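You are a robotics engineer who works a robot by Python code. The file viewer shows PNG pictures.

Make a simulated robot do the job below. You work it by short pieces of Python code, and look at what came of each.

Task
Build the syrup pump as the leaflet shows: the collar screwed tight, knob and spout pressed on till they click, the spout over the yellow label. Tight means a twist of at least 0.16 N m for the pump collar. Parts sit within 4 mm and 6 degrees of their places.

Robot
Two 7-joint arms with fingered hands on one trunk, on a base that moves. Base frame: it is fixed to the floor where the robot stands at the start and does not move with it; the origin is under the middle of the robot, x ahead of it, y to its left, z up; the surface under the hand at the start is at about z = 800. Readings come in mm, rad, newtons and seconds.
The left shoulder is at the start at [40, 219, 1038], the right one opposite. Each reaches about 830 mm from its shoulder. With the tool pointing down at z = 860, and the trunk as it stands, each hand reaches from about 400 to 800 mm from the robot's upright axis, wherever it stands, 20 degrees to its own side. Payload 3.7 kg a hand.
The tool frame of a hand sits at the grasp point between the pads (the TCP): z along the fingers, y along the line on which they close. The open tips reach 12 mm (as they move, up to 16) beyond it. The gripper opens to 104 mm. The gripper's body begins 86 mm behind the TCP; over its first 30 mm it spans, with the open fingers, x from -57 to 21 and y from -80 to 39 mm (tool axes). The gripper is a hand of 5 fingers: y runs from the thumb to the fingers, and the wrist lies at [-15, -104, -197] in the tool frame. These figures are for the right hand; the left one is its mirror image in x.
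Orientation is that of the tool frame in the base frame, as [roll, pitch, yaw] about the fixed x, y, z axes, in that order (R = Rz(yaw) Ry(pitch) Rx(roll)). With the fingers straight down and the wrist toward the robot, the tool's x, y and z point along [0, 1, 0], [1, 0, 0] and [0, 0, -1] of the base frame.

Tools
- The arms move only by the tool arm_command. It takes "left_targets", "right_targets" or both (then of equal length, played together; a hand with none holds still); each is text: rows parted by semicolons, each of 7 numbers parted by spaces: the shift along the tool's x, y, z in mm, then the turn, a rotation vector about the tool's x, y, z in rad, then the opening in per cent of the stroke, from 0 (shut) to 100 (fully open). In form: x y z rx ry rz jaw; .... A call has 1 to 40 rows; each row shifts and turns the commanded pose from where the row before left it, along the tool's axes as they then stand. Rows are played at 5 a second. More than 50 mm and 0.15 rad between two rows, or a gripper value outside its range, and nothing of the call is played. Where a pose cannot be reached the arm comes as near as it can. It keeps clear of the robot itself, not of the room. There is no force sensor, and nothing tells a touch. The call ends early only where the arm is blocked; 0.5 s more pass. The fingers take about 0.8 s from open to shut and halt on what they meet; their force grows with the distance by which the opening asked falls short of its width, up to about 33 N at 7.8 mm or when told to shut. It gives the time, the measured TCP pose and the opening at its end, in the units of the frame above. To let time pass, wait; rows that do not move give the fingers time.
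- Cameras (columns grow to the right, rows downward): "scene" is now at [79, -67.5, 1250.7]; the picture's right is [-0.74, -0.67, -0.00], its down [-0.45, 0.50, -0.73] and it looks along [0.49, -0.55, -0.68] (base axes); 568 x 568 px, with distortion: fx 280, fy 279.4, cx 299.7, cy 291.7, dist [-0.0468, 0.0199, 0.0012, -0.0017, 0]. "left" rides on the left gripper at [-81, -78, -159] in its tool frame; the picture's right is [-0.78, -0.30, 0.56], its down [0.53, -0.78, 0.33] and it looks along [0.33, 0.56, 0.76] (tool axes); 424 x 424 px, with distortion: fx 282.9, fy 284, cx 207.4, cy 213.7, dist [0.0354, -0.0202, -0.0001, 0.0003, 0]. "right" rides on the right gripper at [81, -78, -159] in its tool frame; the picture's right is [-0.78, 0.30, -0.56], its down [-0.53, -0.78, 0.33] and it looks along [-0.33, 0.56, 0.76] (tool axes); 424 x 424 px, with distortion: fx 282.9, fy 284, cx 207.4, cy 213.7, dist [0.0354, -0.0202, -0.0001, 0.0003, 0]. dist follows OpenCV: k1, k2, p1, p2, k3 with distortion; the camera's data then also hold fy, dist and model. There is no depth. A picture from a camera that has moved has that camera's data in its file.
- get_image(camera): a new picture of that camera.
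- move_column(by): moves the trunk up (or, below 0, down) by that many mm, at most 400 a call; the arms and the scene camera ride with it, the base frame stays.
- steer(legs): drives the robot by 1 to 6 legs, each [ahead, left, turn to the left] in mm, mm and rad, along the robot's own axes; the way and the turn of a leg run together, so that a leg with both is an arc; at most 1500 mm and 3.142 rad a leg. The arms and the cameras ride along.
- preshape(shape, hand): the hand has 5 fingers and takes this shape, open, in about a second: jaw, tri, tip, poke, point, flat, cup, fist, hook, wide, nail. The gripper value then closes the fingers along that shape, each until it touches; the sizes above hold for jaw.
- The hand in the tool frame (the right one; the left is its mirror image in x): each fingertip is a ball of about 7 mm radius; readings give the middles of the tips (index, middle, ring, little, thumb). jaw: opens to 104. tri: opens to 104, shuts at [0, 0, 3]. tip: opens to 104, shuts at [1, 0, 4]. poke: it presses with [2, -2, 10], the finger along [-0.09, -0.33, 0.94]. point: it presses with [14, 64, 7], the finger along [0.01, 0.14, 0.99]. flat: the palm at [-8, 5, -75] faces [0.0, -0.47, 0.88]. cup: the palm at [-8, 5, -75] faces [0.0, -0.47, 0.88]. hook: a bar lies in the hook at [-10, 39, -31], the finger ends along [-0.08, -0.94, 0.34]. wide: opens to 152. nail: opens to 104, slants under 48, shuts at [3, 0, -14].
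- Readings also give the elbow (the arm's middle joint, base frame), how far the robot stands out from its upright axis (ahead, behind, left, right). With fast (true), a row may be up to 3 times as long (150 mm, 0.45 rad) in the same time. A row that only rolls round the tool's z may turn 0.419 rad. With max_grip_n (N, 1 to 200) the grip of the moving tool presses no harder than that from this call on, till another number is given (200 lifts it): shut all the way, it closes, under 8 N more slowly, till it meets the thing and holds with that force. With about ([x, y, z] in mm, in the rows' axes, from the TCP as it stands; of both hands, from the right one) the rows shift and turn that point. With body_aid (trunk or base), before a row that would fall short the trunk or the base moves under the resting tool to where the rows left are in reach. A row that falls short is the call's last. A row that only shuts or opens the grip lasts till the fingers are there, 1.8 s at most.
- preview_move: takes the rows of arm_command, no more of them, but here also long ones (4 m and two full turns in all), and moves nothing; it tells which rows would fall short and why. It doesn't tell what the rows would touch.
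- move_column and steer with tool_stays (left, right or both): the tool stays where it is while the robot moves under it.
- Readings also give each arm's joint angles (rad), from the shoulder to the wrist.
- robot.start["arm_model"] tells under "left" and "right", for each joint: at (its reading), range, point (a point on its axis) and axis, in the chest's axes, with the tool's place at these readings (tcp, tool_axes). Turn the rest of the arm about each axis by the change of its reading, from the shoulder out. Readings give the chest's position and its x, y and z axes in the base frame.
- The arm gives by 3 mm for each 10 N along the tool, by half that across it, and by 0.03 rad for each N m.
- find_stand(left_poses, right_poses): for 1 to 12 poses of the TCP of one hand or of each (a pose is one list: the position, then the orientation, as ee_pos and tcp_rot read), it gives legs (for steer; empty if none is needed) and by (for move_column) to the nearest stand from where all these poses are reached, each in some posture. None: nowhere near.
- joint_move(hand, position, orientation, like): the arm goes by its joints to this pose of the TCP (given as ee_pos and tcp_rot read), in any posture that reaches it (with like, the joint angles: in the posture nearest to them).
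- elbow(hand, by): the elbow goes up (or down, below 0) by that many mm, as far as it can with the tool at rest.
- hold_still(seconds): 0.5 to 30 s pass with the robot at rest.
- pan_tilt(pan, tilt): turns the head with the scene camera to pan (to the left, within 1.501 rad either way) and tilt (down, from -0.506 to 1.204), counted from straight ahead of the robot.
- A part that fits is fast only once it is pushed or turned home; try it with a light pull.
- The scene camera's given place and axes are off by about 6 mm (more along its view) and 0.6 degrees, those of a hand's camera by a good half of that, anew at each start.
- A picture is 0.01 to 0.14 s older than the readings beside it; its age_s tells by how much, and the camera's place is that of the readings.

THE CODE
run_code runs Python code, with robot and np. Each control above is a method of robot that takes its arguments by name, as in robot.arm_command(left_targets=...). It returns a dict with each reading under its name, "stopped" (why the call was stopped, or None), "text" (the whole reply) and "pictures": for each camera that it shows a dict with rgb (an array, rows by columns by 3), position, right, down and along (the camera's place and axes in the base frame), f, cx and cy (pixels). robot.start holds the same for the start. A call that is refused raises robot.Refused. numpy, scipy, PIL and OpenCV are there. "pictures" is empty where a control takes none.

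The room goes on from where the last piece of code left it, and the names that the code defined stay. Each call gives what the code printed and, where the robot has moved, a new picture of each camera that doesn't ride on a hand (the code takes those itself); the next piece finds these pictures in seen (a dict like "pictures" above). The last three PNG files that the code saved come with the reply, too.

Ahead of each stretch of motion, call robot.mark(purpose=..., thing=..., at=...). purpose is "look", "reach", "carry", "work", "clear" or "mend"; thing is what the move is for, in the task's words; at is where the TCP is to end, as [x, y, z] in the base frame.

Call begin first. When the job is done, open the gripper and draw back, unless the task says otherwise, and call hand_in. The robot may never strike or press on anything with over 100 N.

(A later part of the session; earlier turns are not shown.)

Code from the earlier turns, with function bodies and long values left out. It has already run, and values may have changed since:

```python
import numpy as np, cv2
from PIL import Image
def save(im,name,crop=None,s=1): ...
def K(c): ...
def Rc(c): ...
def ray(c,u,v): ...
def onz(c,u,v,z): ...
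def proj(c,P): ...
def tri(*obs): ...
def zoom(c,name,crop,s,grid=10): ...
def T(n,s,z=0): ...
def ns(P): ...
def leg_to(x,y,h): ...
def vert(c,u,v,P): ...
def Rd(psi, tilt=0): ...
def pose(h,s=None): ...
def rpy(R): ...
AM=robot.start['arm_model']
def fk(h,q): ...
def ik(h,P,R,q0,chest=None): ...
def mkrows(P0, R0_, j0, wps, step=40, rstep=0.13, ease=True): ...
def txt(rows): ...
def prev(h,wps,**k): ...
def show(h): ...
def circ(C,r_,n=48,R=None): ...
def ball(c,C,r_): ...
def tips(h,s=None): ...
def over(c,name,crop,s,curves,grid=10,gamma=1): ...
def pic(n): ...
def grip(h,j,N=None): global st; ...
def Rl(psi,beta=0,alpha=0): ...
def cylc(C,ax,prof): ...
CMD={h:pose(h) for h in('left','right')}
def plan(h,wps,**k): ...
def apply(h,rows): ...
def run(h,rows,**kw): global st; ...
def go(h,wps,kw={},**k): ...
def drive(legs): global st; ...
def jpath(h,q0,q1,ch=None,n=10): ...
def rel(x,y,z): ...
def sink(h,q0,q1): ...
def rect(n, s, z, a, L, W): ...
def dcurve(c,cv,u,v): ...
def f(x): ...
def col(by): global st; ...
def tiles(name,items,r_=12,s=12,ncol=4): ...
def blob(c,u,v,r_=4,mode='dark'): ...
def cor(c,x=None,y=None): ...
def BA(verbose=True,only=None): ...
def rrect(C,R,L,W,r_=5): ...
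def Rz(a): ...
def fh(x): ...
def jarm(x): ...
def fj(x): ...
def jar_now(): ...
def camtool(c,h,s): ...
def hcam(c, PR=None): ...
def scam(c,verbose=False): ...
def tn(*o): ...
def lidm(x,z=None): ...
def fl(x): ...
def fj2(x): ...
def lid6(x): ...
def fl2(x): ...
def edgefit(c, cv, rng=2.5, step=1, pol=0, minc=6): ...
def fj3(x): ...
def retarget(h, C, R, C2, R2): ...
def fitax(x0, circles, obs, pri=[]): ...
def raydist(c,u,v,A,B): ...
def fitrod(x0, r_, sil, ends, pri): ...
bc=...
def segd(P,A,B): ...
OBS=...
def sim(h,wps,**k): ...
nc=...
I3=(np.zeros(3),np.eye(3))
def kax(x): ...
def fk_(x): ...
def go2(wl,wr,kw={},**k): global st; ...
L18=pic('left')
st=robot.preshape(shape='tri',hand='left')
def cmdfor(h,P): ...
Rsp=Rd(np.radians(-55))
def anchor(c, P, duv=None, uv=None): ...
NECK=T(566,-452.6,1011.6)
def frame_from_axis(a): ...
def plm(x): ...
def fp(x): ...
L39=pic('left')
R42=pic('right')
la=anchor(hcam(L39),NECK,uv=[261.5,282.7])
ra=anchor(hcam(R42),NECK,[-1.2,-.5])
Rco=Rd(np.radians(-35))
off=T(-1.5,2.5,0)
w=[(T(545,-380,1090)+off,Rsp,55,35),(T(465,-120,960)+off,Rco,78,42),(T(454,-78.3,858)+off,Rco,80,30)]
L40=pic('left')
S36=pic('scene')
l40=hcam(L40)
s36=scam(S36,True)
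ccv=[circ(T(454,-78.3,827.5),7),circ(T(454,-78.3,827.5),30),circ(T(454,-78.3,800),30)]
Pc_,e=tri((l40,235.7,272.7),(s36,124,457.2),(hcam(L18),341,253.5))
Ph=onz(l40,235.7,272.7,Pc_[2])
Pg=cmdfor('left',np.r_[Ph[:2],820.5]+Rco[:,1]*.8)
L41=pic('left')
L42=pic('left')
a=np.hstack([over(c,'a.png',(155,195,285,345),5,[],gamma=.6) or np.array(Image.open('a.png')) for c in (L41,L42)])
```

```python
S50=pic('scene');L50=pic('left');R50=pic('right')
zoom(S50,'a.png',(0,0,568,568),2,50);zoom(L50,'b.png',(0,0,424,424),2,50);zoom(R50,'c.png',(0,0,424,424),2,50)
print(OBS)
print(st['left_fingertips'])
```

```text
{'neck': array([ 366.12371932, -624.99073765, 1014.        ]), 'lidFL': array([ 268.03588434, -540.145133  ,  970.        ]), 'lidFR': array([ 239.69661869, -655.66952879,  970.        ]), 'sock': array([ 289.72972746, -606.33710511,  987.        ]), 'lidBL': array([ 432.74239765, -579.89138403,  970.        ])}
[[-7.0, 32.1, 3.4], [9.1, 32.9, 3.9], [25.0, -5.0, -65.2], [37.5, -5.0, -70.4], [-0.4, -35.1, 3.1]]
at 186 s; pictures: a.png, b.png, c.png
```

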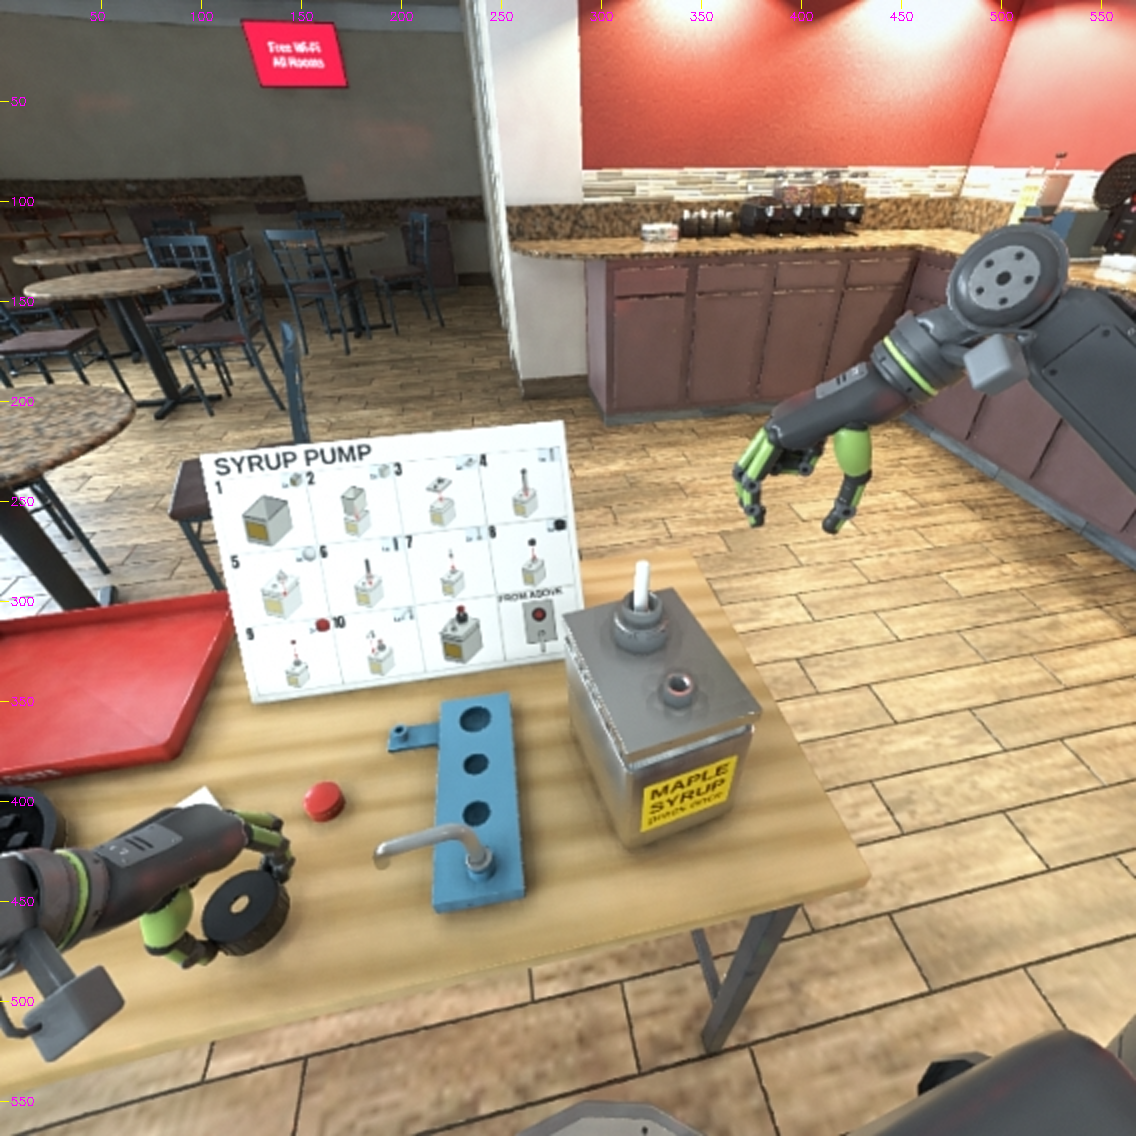

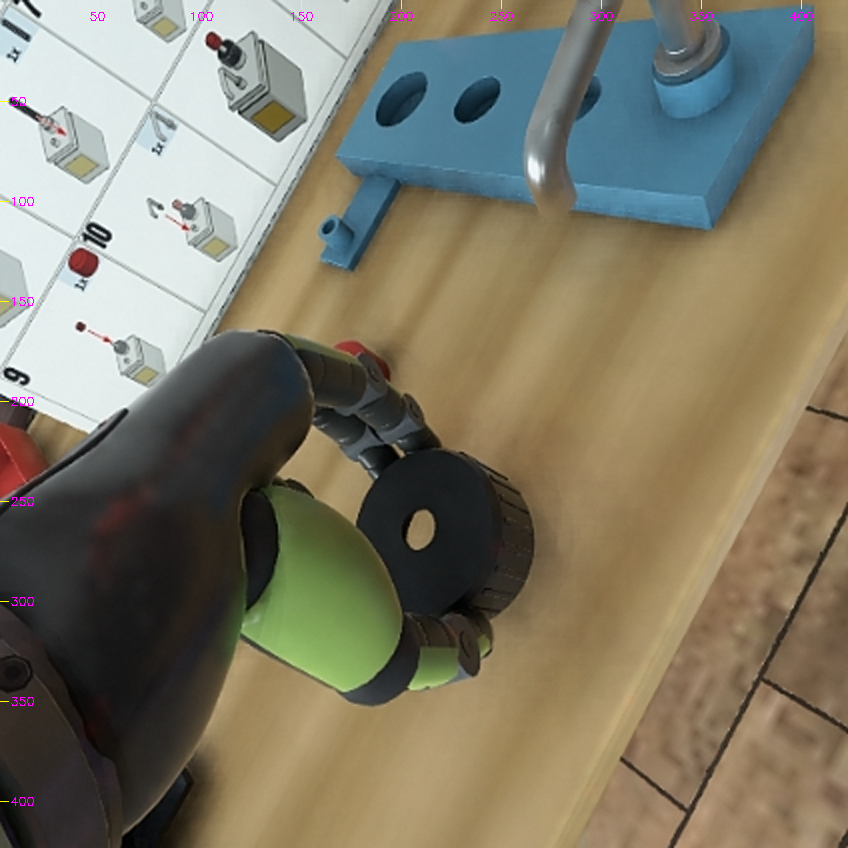

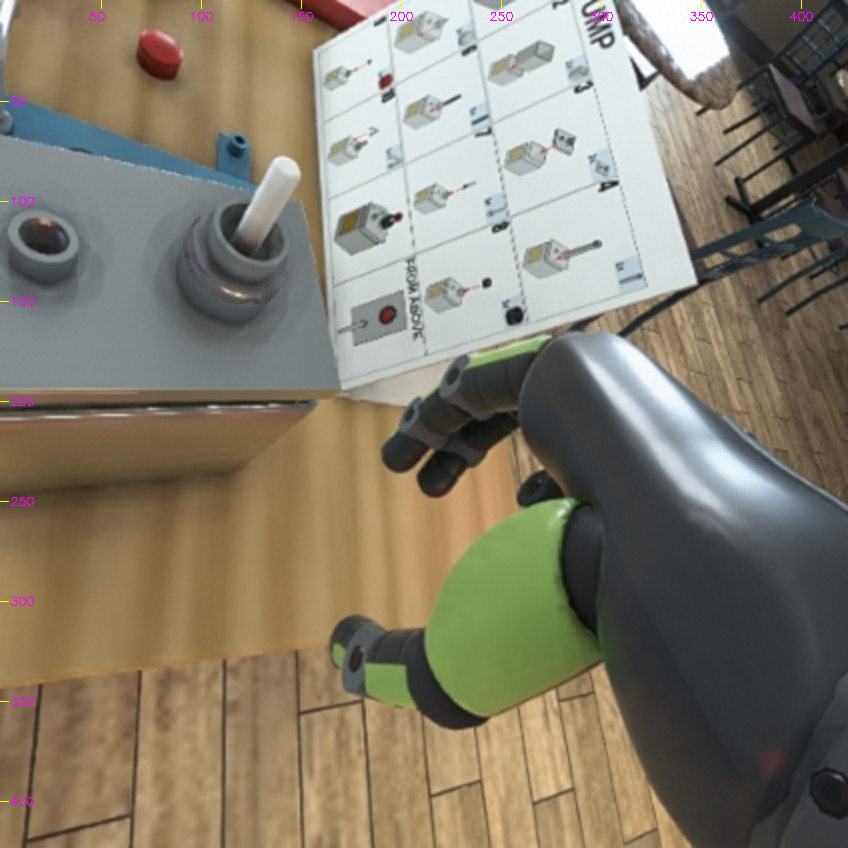

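```python
lt=hcam(L50,I3);lb=hcam(L50);s50=scam(S50,True)
P,R=pose('left')
# collar in tool frame
Ct=np.array([0.,-1,-10])
def colc(C,ax): return cylc(C,ax,[(0,6.6),(0,28),(30.5,28)])
over(lt,'a.png',(165,210,285,330),8,colc(Ct,[0,0,1]),10,.5)
over(s50,'b.png',(85,420,165,490),12,colc(P+R@Ct,R[:,2]),10,.5)
```

```text
12 [-0.13 -1.07 -0.04 -0.2  -0.57  1.03] reading [-0.5 -1.9  0.4]
(x0, circles, obs, pri=[])
at 186 s; pictures: a.png, b.png
```

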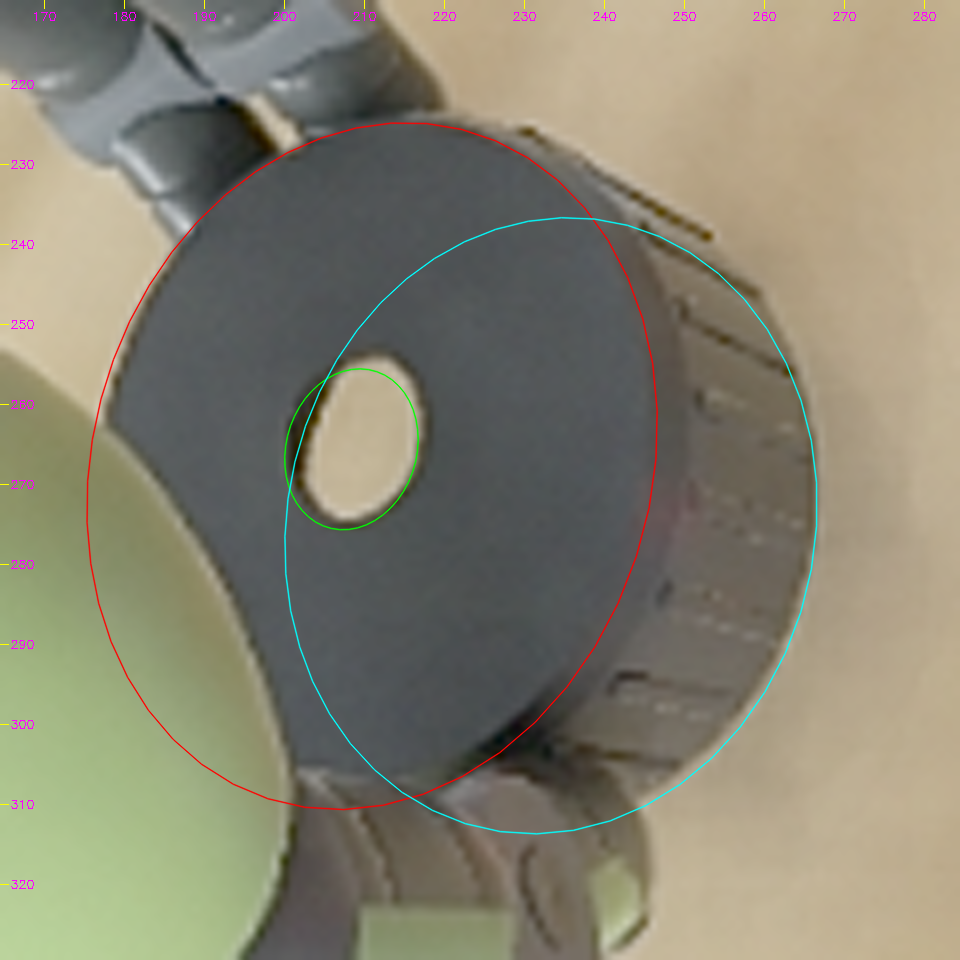

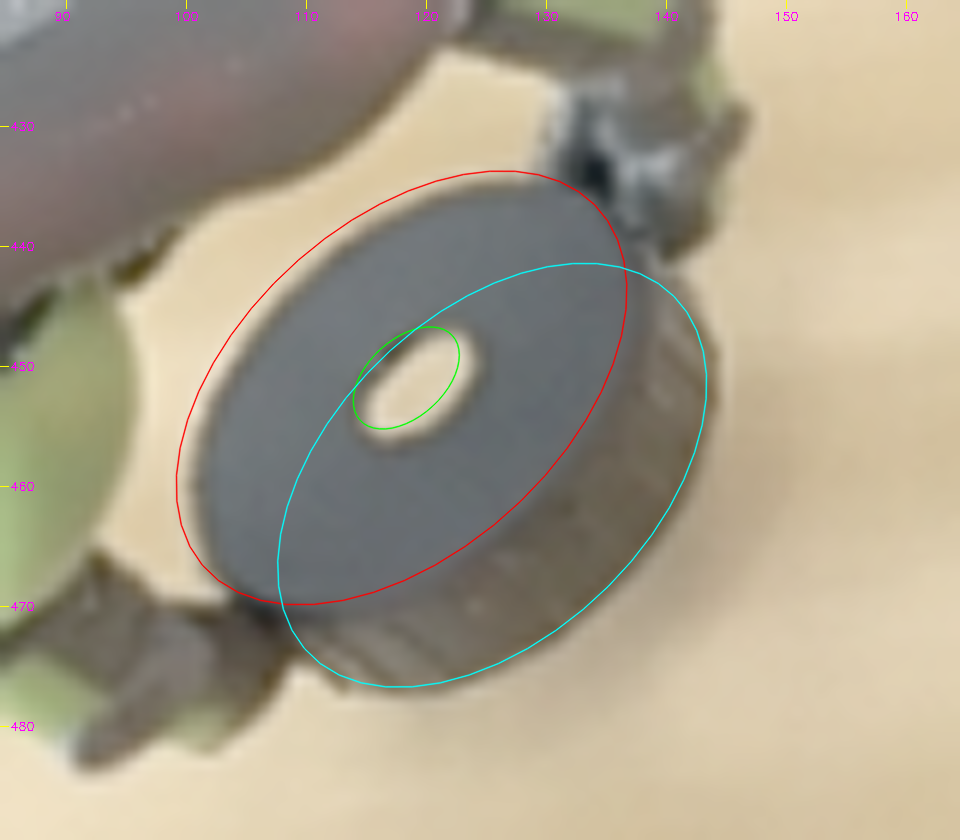

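```python
Ph,res=tri((lb,209,264),(s50,119.4,451.7));print(R.T@(Ph-P),res)
print(onz(lt,209,264,-9.5))
d2r=np.radians
wps=[(T(462,-95,905),Rd(d2r(-33)),0,30),(T(495,-190,1020),Rd(d2r(-26)),0,42),(T(535,-330,1085),Rd(d2r(-14)),0,42),(T(564.5,-449,1090),Rd(d2r(0)),0,36)]
sim('left',wps);prev('left',wps)
q=np.array(st['left_joint angles'])
print(np.array(AM['left']['range']).T)
for ps in (30,15,0,-30,-60,-90,-105,-120,-135):
    q,e,el,wr=ik('left',T(566,-452,1008),Rd(d2r(ps)),q);print(ps,q,e,el,wr)
```

```text
[ -1.67468288  -0.90694944 -10.00114393] [0.8, 0.8]
[-0.61917857 -0.07195952 -9.5       ]
17 [ 2.2  -0.24 -1.72  1.26  1.61 -1.35  1.39] 0.0 [ 364.7 -156.6 1295.7] [ 460.1 -433.9 1287.1] {'neck': 295, 'lidFL': 317, 'lidFR': 332, 'sock': 304, 'lidBL': 355}
17 every row is in reach
left fingertips at the last pose, as now bent (base frame): [[395.0, -645.0, 1086.0], [401.0, -629.0, 1086.0], [371.0, -600.0, 1155.0], [374.0, -589.0, 1161.0], [334.0, -613.0, 1087.0]]
[[-1.15192 -0.40143 -2.56563  0.03491 -2.86234 -2.00713 -3.00197]
 [ 2.96706  2.56563  2.56563  2.51327  2.86234  2.00713  3.00197]]
30 [ 1.84 -0.39 -1.57  1.15  1.23 -1.77  1.86] 6.7 [ 398.2 -196.  1197.2] [ 465.6 -481.5 1205.3]
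15 [ 1.84 -0.33 -1.57  1.25  1.2  -1.65  1.67] 0.0 [ 403.6 -176.8 1199. ] [ 461.3 -464.5 1205.2]
0 [ 1.83 -0.24 -1.56  1.36  1.18 -1.51  1.48] 0.0 [ 410.6 -148.1 1197.1] [ 461.6 -436.9 1205.2]
-30 [ 1.76 -0.09 -1.5   1.45  1.23 -1.25  0.96] 0.0 [ 418.9 -101.5 1180.2] [ 483.1 -386.7 1205.1]
-60 [ 1.64 -0.04 -1.38  1.35  1.45 -1.14  0.24] 0.0 [ 423.5  -85.9 1145.6] [ 526.8 -354.  1205.1]
-90 [ 1.55 -0.14 -1.22  1.08  1.7  -1.31 -0.52] 0.0 [ 424.  -113.9 1122. ] [ 581.  -347.5 1205.1]
-105 [ 1.56 -0.23 -1.17  0.87  1.79 -1.45 -0.87] 0.0 [ 420.8 -143.4 1124.4] [ 607.5 -355.  1205.1]
-120 [ 1.61 -0.37 -1.13  0.55  1.85 -1.63 -1.24] 0.0 [ 410.3 -187.3 1139.7] [ 631.2 -369.  1205.1]
-135 [ 1.74 -0.39 -1.57  0.47  2.34 -1.64 -1.55] 14.6 [ 404.4 -195.2 1169.1] [ 634.  -374.4 1204.7]
at 186 s; pictures: scene
```

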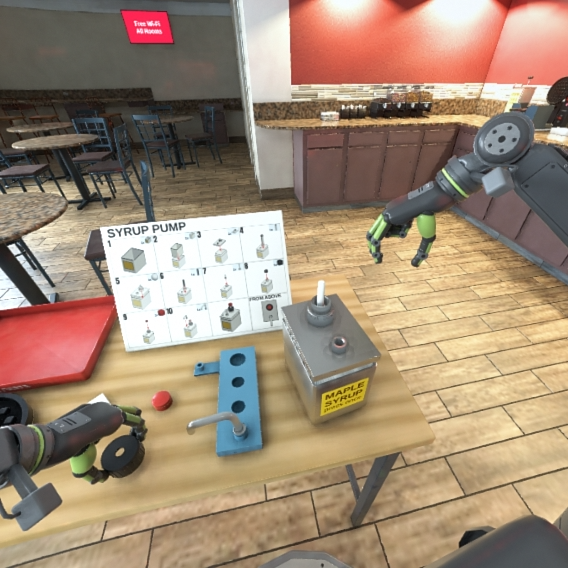

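```python
robot.mark(purpose='carry',thing='collar',at=[float(v) for v in T(566,-452.6,1008)])
go('left',wps)
S51=pic('scene');L51=pic('left');R51=pic('right')
zoom(S51,'a.png',(250,190,400,360),6,10);zoom(L51,'b.png',(140,180,340,380),5,10);zoom(R51,'c.png',(70,0,250,180),5,10)
```

```text
left ns [ 567.7 -453.2 1089.3] psi -0.0 z [0.001 0.006] w 51.5 q [2.128, -0.239, -1.628, 1.253, 1.506, -1.431, 1.386] elb [ 376.  -154.8 1278.6] chest 1119.0 stop None
  err [ 3.2 -4.2 -0.7] rot [-0.001  0.006  0.001] t 189.8
at 190 s; pictures: scene, a.png, b.png, c.png
```

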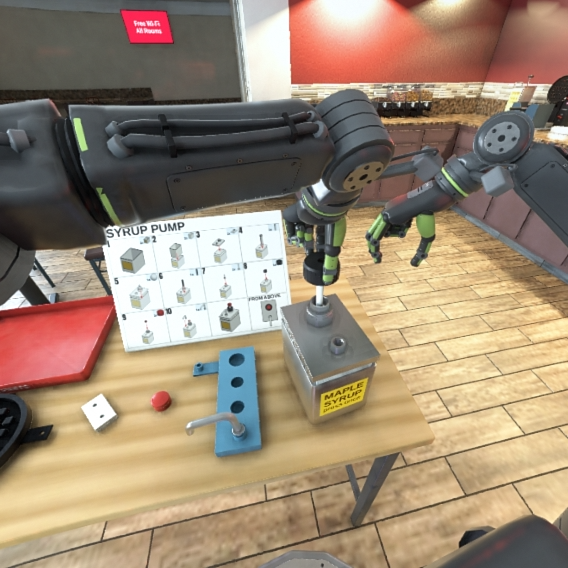

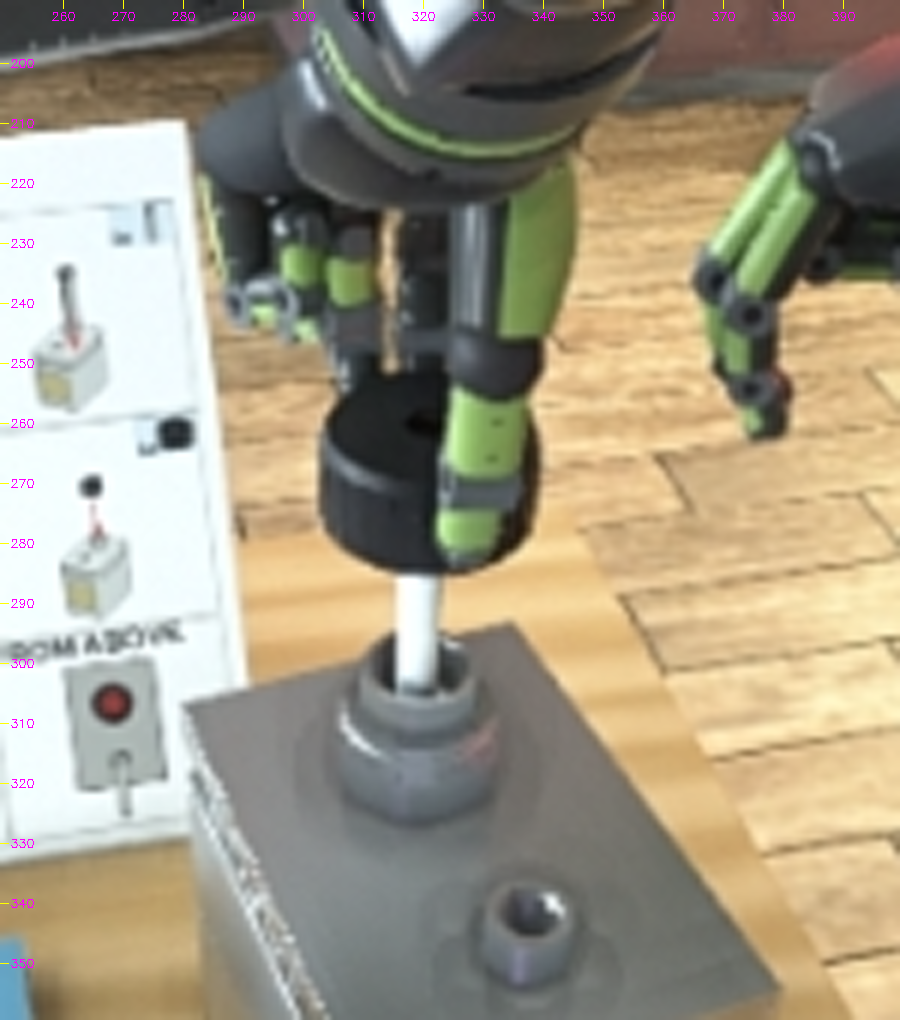

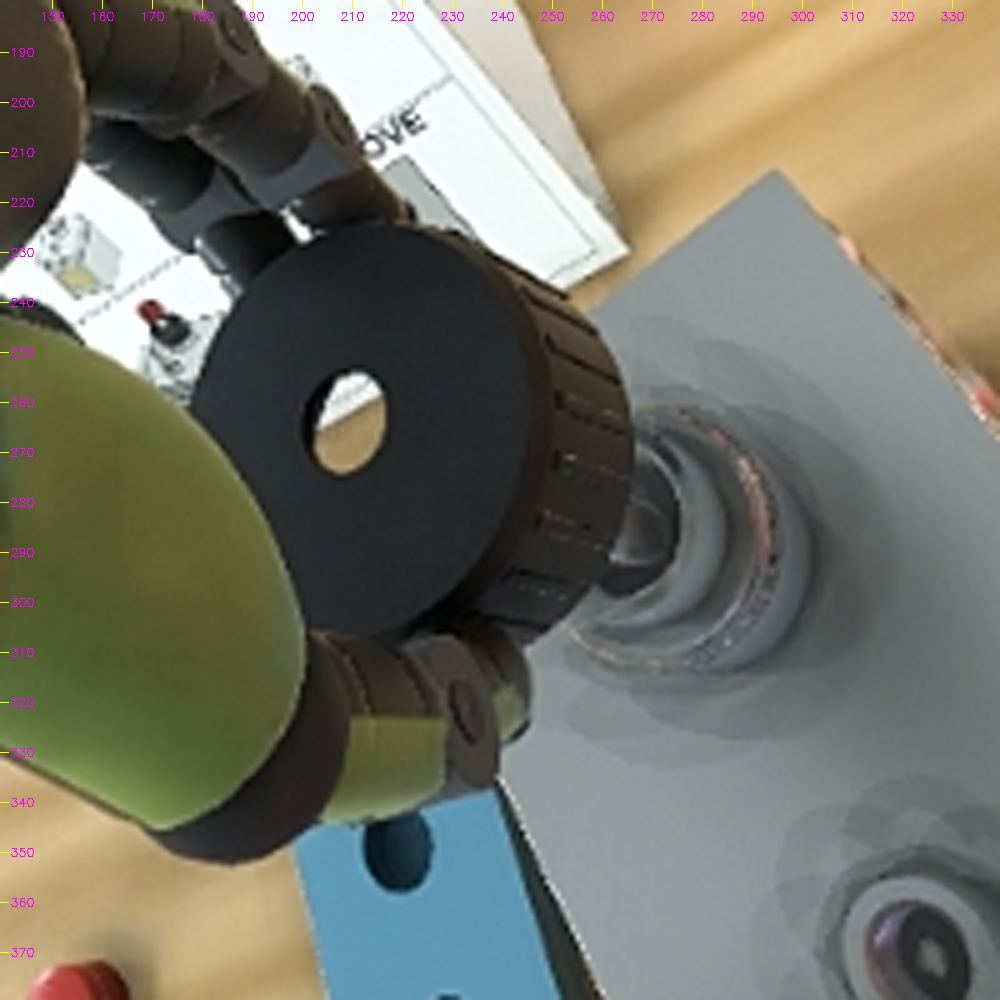

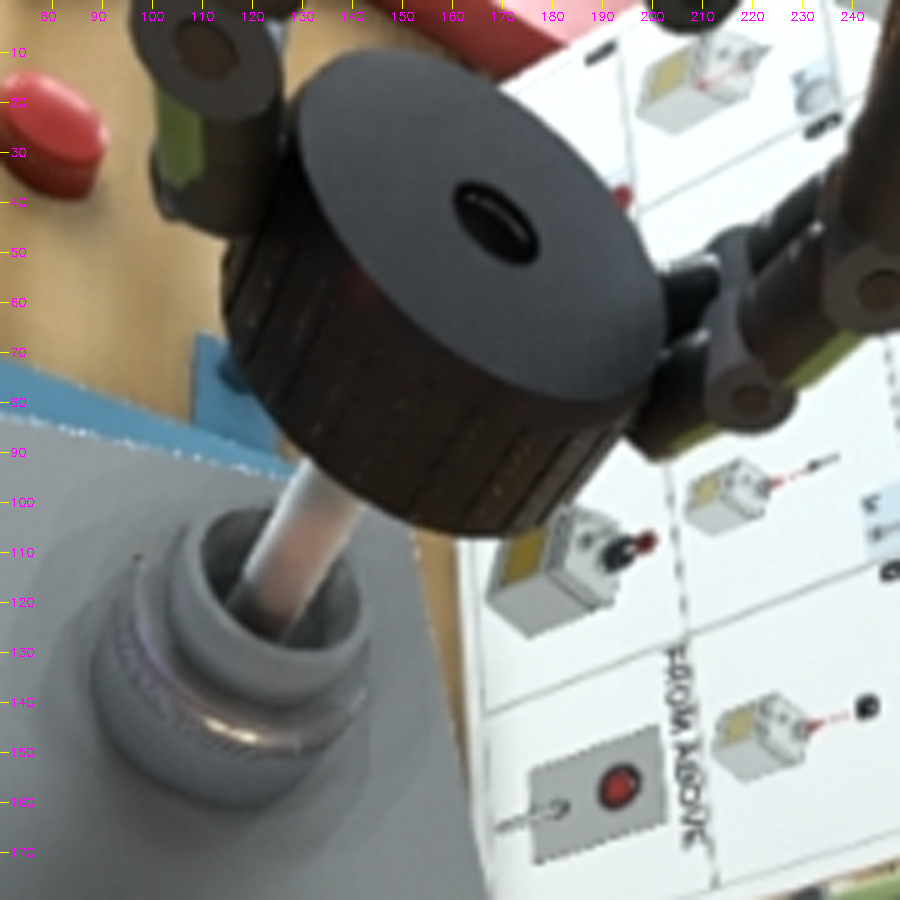

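```python
s51=anchor(scam(S51,True),NECK,duv=(-.7,0));l51=anchor(hcam(L51),NECK,duv=(-2.1,-.8));r51=anchor(hcam(R51),NECK,duv=(-1.2,0))
Ph,res=tri((s51,320.8,260),(l51,208.7,264),(r51,168.8,44.2));print(ns(Ph),res)
print(ns(tri((s51,320.8,260),(r51,168.8,44.2))[0]),ns(tri((l51,208.7,264),(r51,168.8,44.2))[0]))
def colb(C,ax=(0,0,-1)): return cylc(C,ax,[(0,7.2),(0,26.5),(30.5,28)])
cv=colb(Ph)+list(nc)+list(bc)+[circ(T(566.4,-451.7,1054),5.9)]
over(s51,'a.png',(290,240,360,335),10,cv,10,.6);over(l51,'b.png',(170,210,320,330),7,cv,10,.6);over(r51,'c.png',(80,0,220,170),6,cv,10,.6)
```

```text
13 [ 0.2  -3.17 -1.1  -0.55 -0.53  2.04] reading [-0.3 -4.8 -0.2]
[ 567.9 -452.7 1095.8] [0.4, 0.6, 0.6]
[ 567.7 -452.3 1096. ] [ 567.  -454.3 1097.8]
at 190 s; pictures: a.png, b.png, c.png
```

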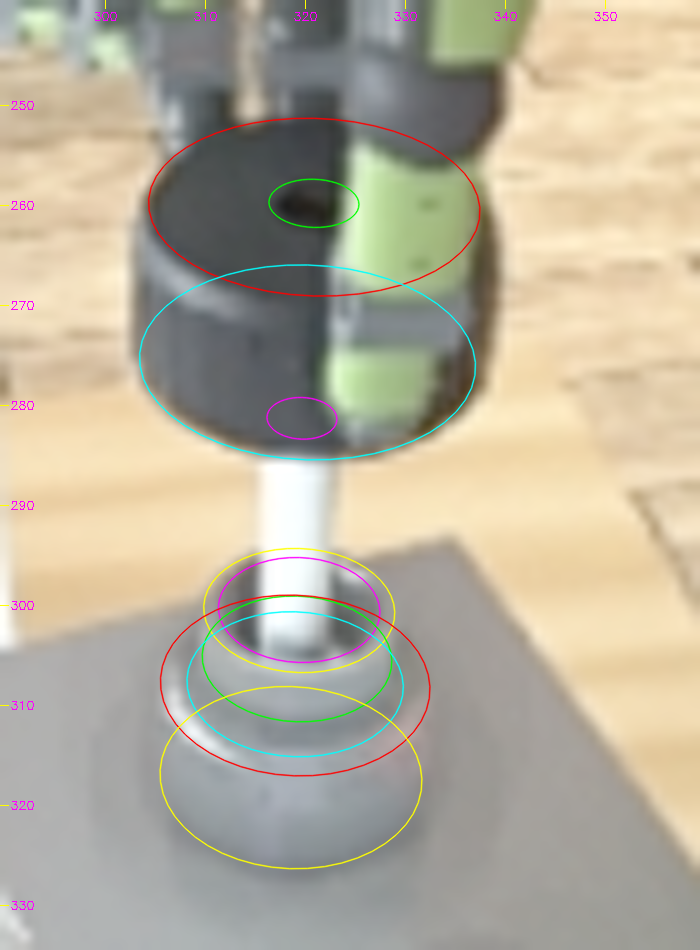

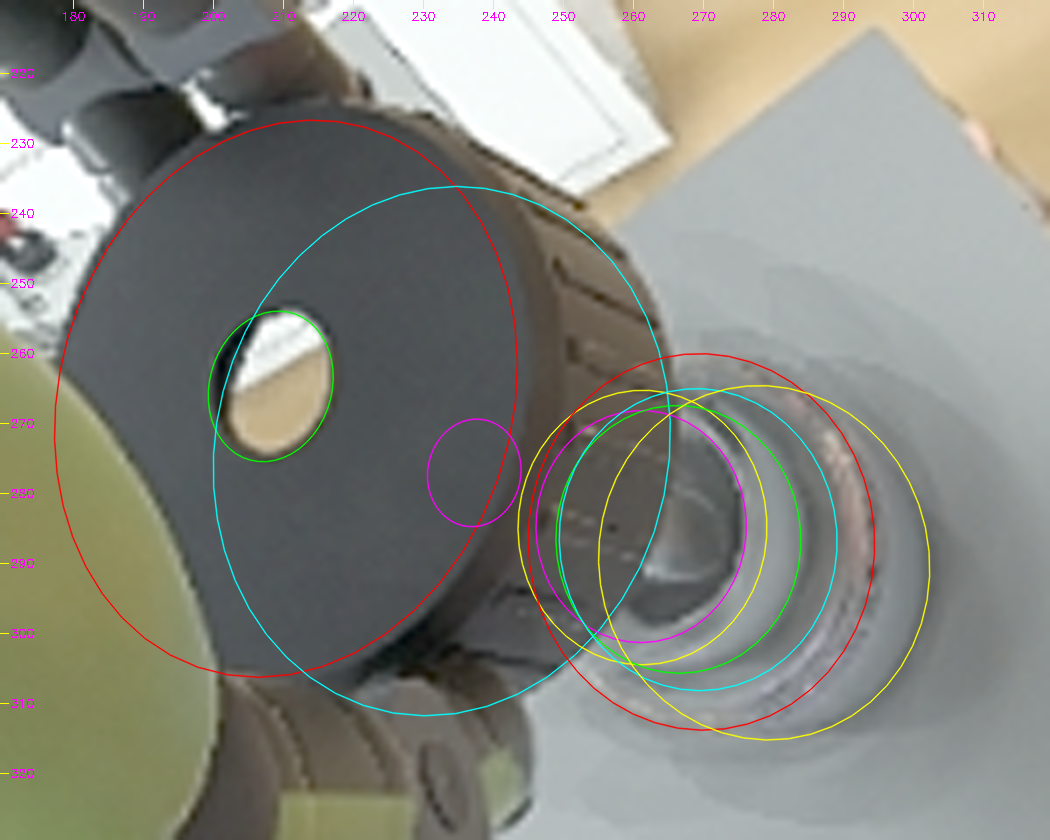

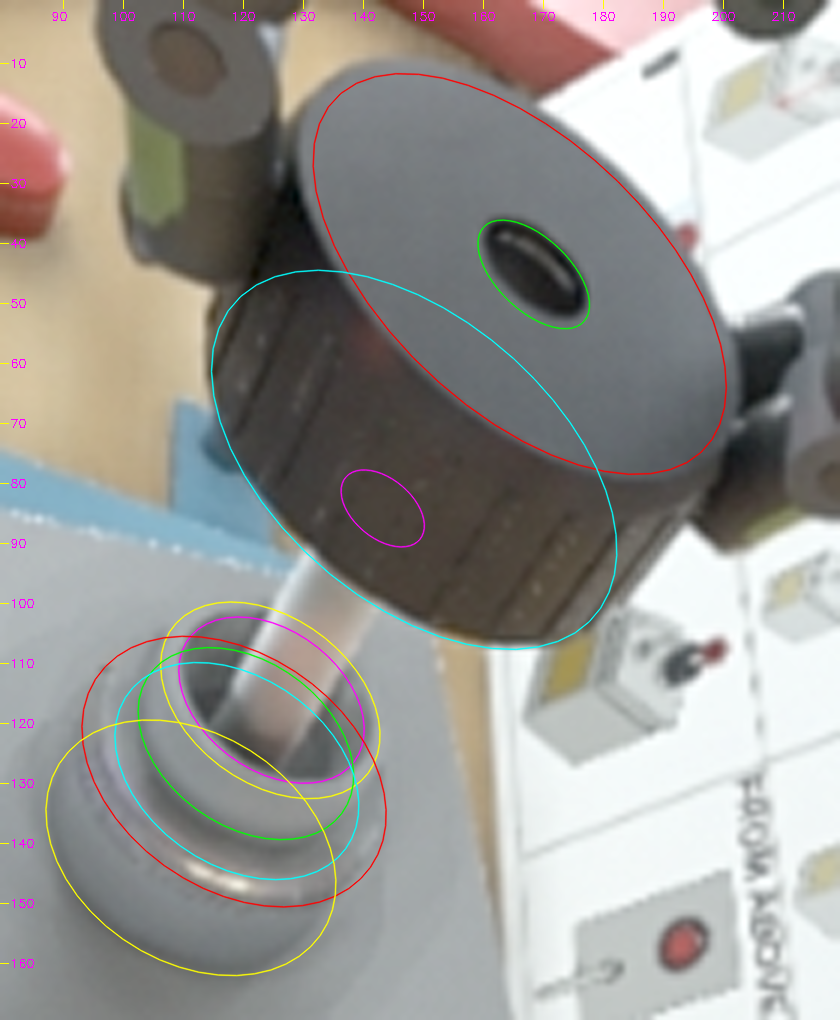

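```python
go('left',[(CMD['left'][0]+T(-1.2,1.2,-36),None,0,12)])
S52=pic('scene');L52=pic('left');R52=pic('right')
s52=anchor(scam(S52,True),NECK,duv=(-.7,0));l52=anchor(hcam(L52),NECK,duv=(-2.1,-.8));r52=anchor(hcam(R52),NECK,duv=(-1.2,0))
cv=[circ(T(566.4,-451.7,1054),5.9),circ(T(566.4,-451.7,1061),7),bc[1]]
over(s52,'a.png',(290,250,360,335),10,cv,10,.6);over(l52,'b.png',(170,210,320,330),7,cv,10,.6);over(r52,'c.png',(80,30,200,170),7,cv,10,.6)
```

```text
left ns [ 565.3 -450.3 1052.9] psi -0.0 z [0.001 0.006] w 51.5 q [2.037, -0.225, -1.627, 1.328, 1.405, -1.435, 1.454] elb [ 392.7 -146.8 1254.4] chest 1118.7 stop None
  err [ 2.  -2.5 -1.1] rot [-0.001  0.006  0.001] t 192.0
11 [-0.01 -2.78 -1.74 -0.01  0.15  3.11] reading [-0.5 -5.1 -0.5]
at 192 s; pictures: scene, a.png, b.png, c.png
```

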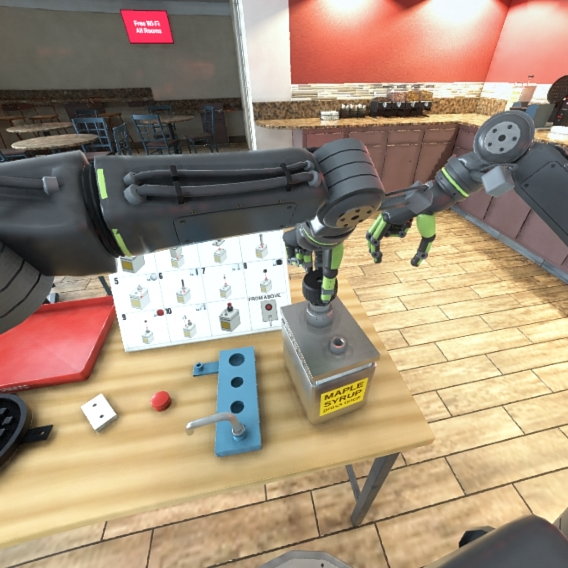

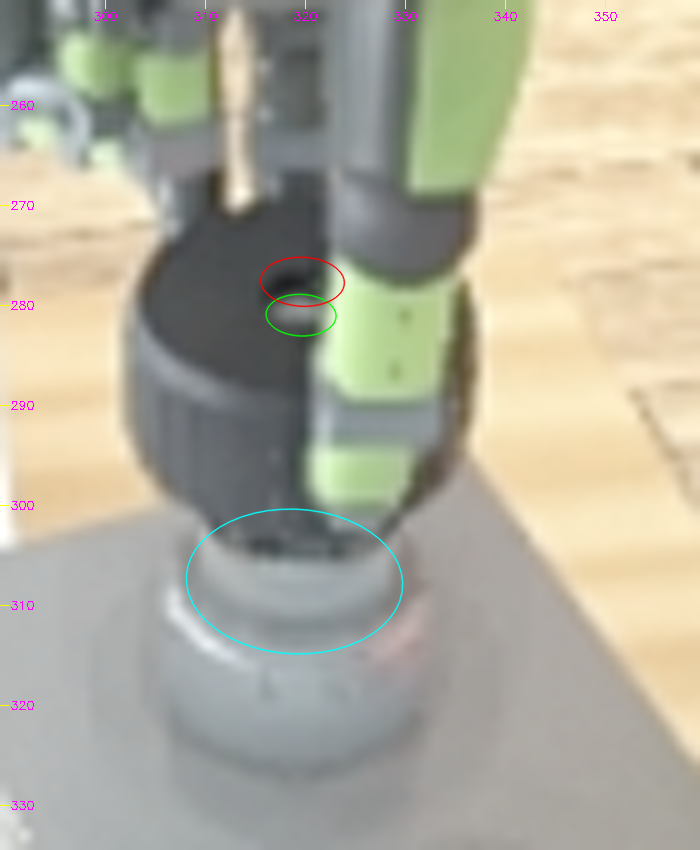

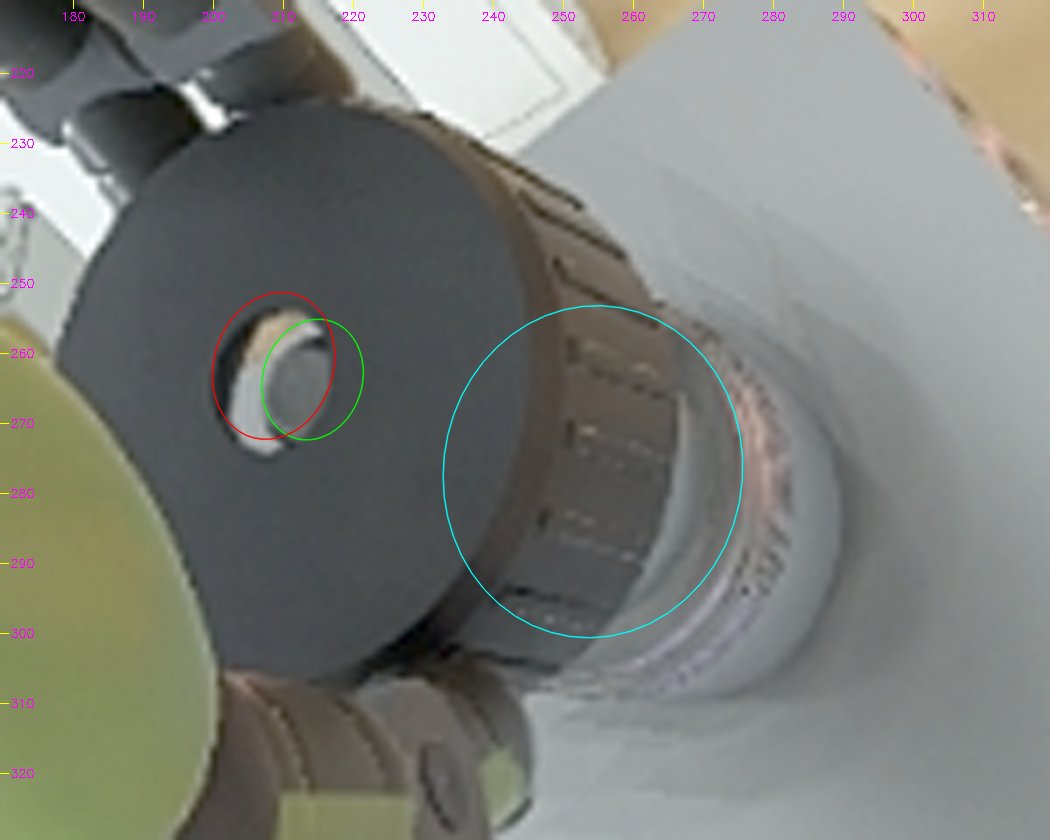

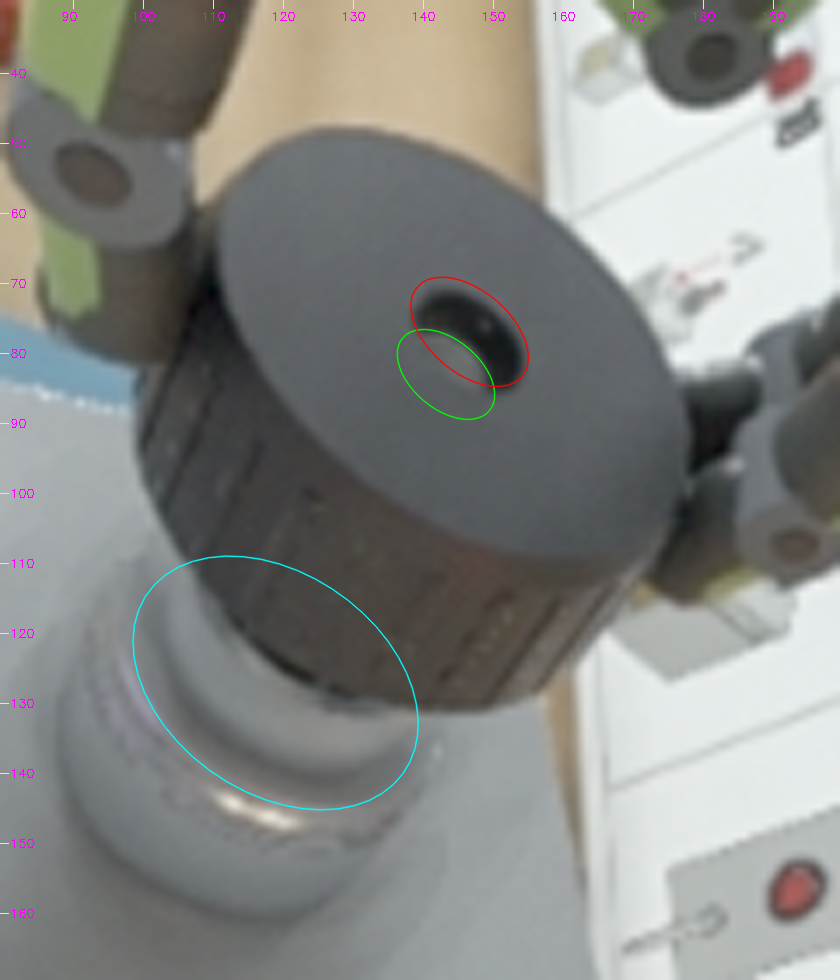

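```python
go('left',[(CMD['left'][0]+T(.3,-.7,-12),None,0,5),(CMD['left'][0]+T(.3,-1.2,-36),None,0,7)])
def look3(k,cv=None,g=.6):
    global Sx,Lx,Rx,sx,lx,rx
    Sx=pic('scene');Lx=pic('left');Rx=pic('right');globals().update({'S%d'%k:Sx,'L%d'%k:Lx,'R%d'%k:Rx})
    sx=anchor(scam(Sx),NECK,duv=(-.7,0));lx=anchor(hcam(Lx),NECK,duv=(-2.1,-.8));rx=anchor(hcam(Rx),NECK,duv=(-1.2,0));globals().update({'s%d'%k:sx,'l%d'%k:lx,'r%d'%k:rx})
    cv=cv or []
    over(sx,'a.png',(275,255,390,385),7,cv,10,g);over(lx,'b.png',(150,180,350,380),5,cv,10,g);over(rx,'c.png',(0,50,190,220),5,cv,10,g)
zt=pose('left')[0][2]+7
look3(53,[circ(T(566.4,-451.7,1054),5.9)]+colb(T(566,-452.6,zt)))
```

```text
left ns [ 565.6 -452.3 1018.1] psi -0.0 z [0.003 0.005] w 51.4 q [1.936, -0.225, -1.628, 1.37, 1.299, -1.443, 1.499] elb [ 402.8 -147.  1224.6] chest 1119.1 stop None
  err [ 2.  -3.3  0.1] rot [-0.003  0.005  0.001] t 194.1
at 194 s; pictures: scene, a.png, b.png, c.png
```

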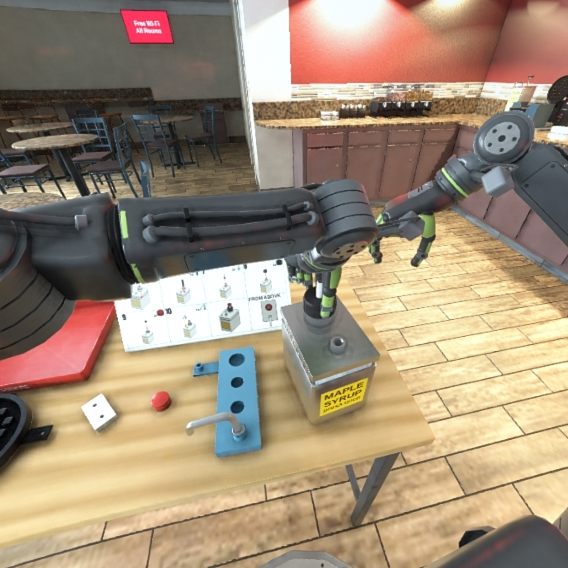

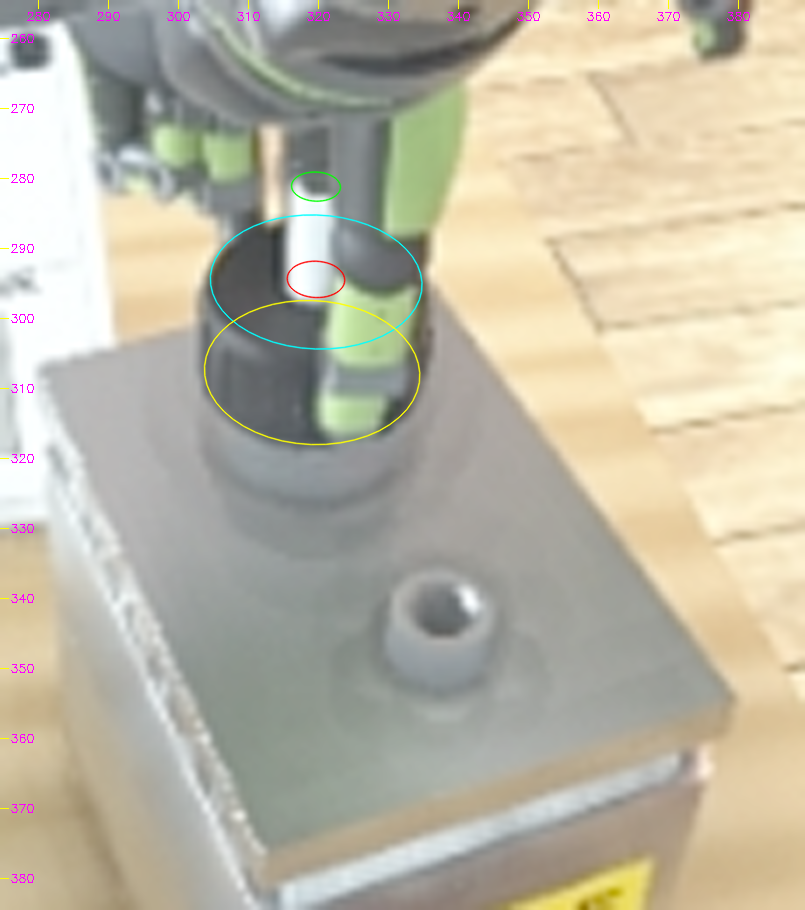

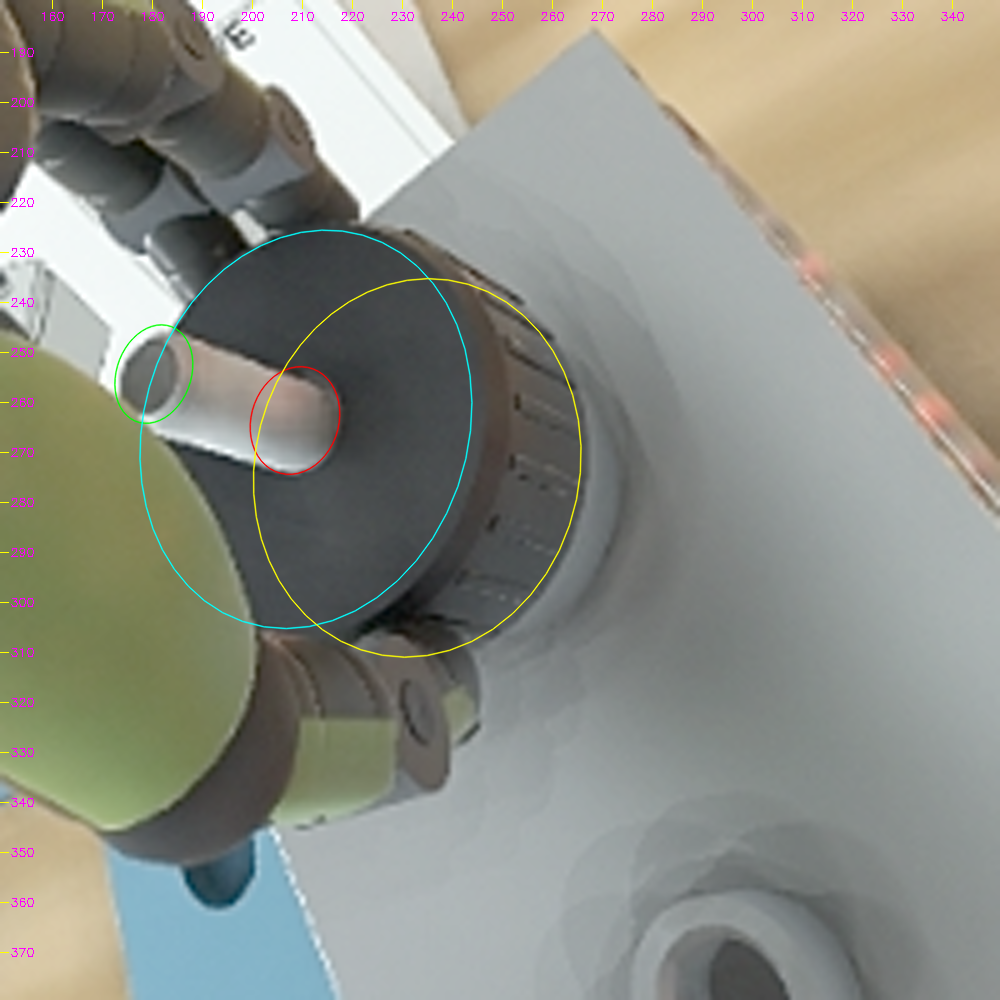

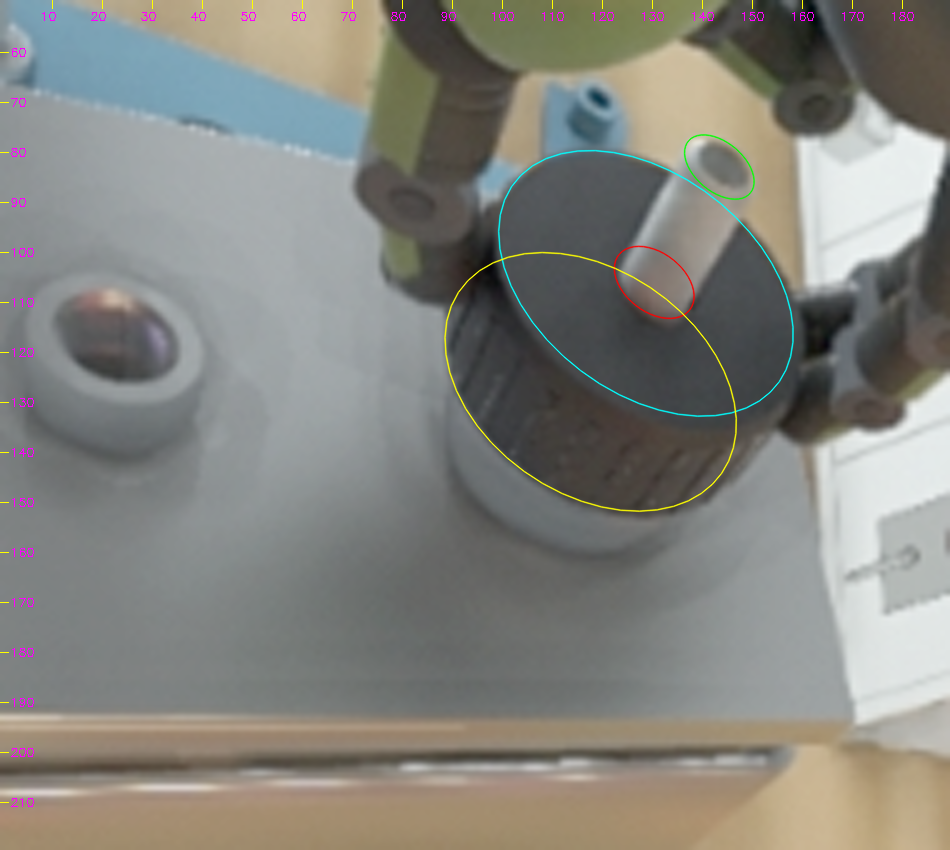

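```python
go('left',[(CMD['left'][0]+T(0,0,-3),None,0,1.5)],ease=False)
zt=pose('left')[0][2]+7
look3(54,[circ(T(566.4,-451.7,1054),5.9)]+colb(T(566,-452.6,zt)))
```

```text
left ns [ 565.2 -452.1 1016.3] psi -0.0 z [0.005 0.005] w 51.4 q [1.932, -0.223, -1.632, 1.374, 1.293, -1.44, 1.504] elb [ 402.8 -146.7 1225.8] chest 1119.1 stop None
  err [ 1.6 -3.1  1.3] rot [-0.005  0.005  0.001] t 195.0
at 195 s; pictures: scene, a.png, b.png, c.png
```

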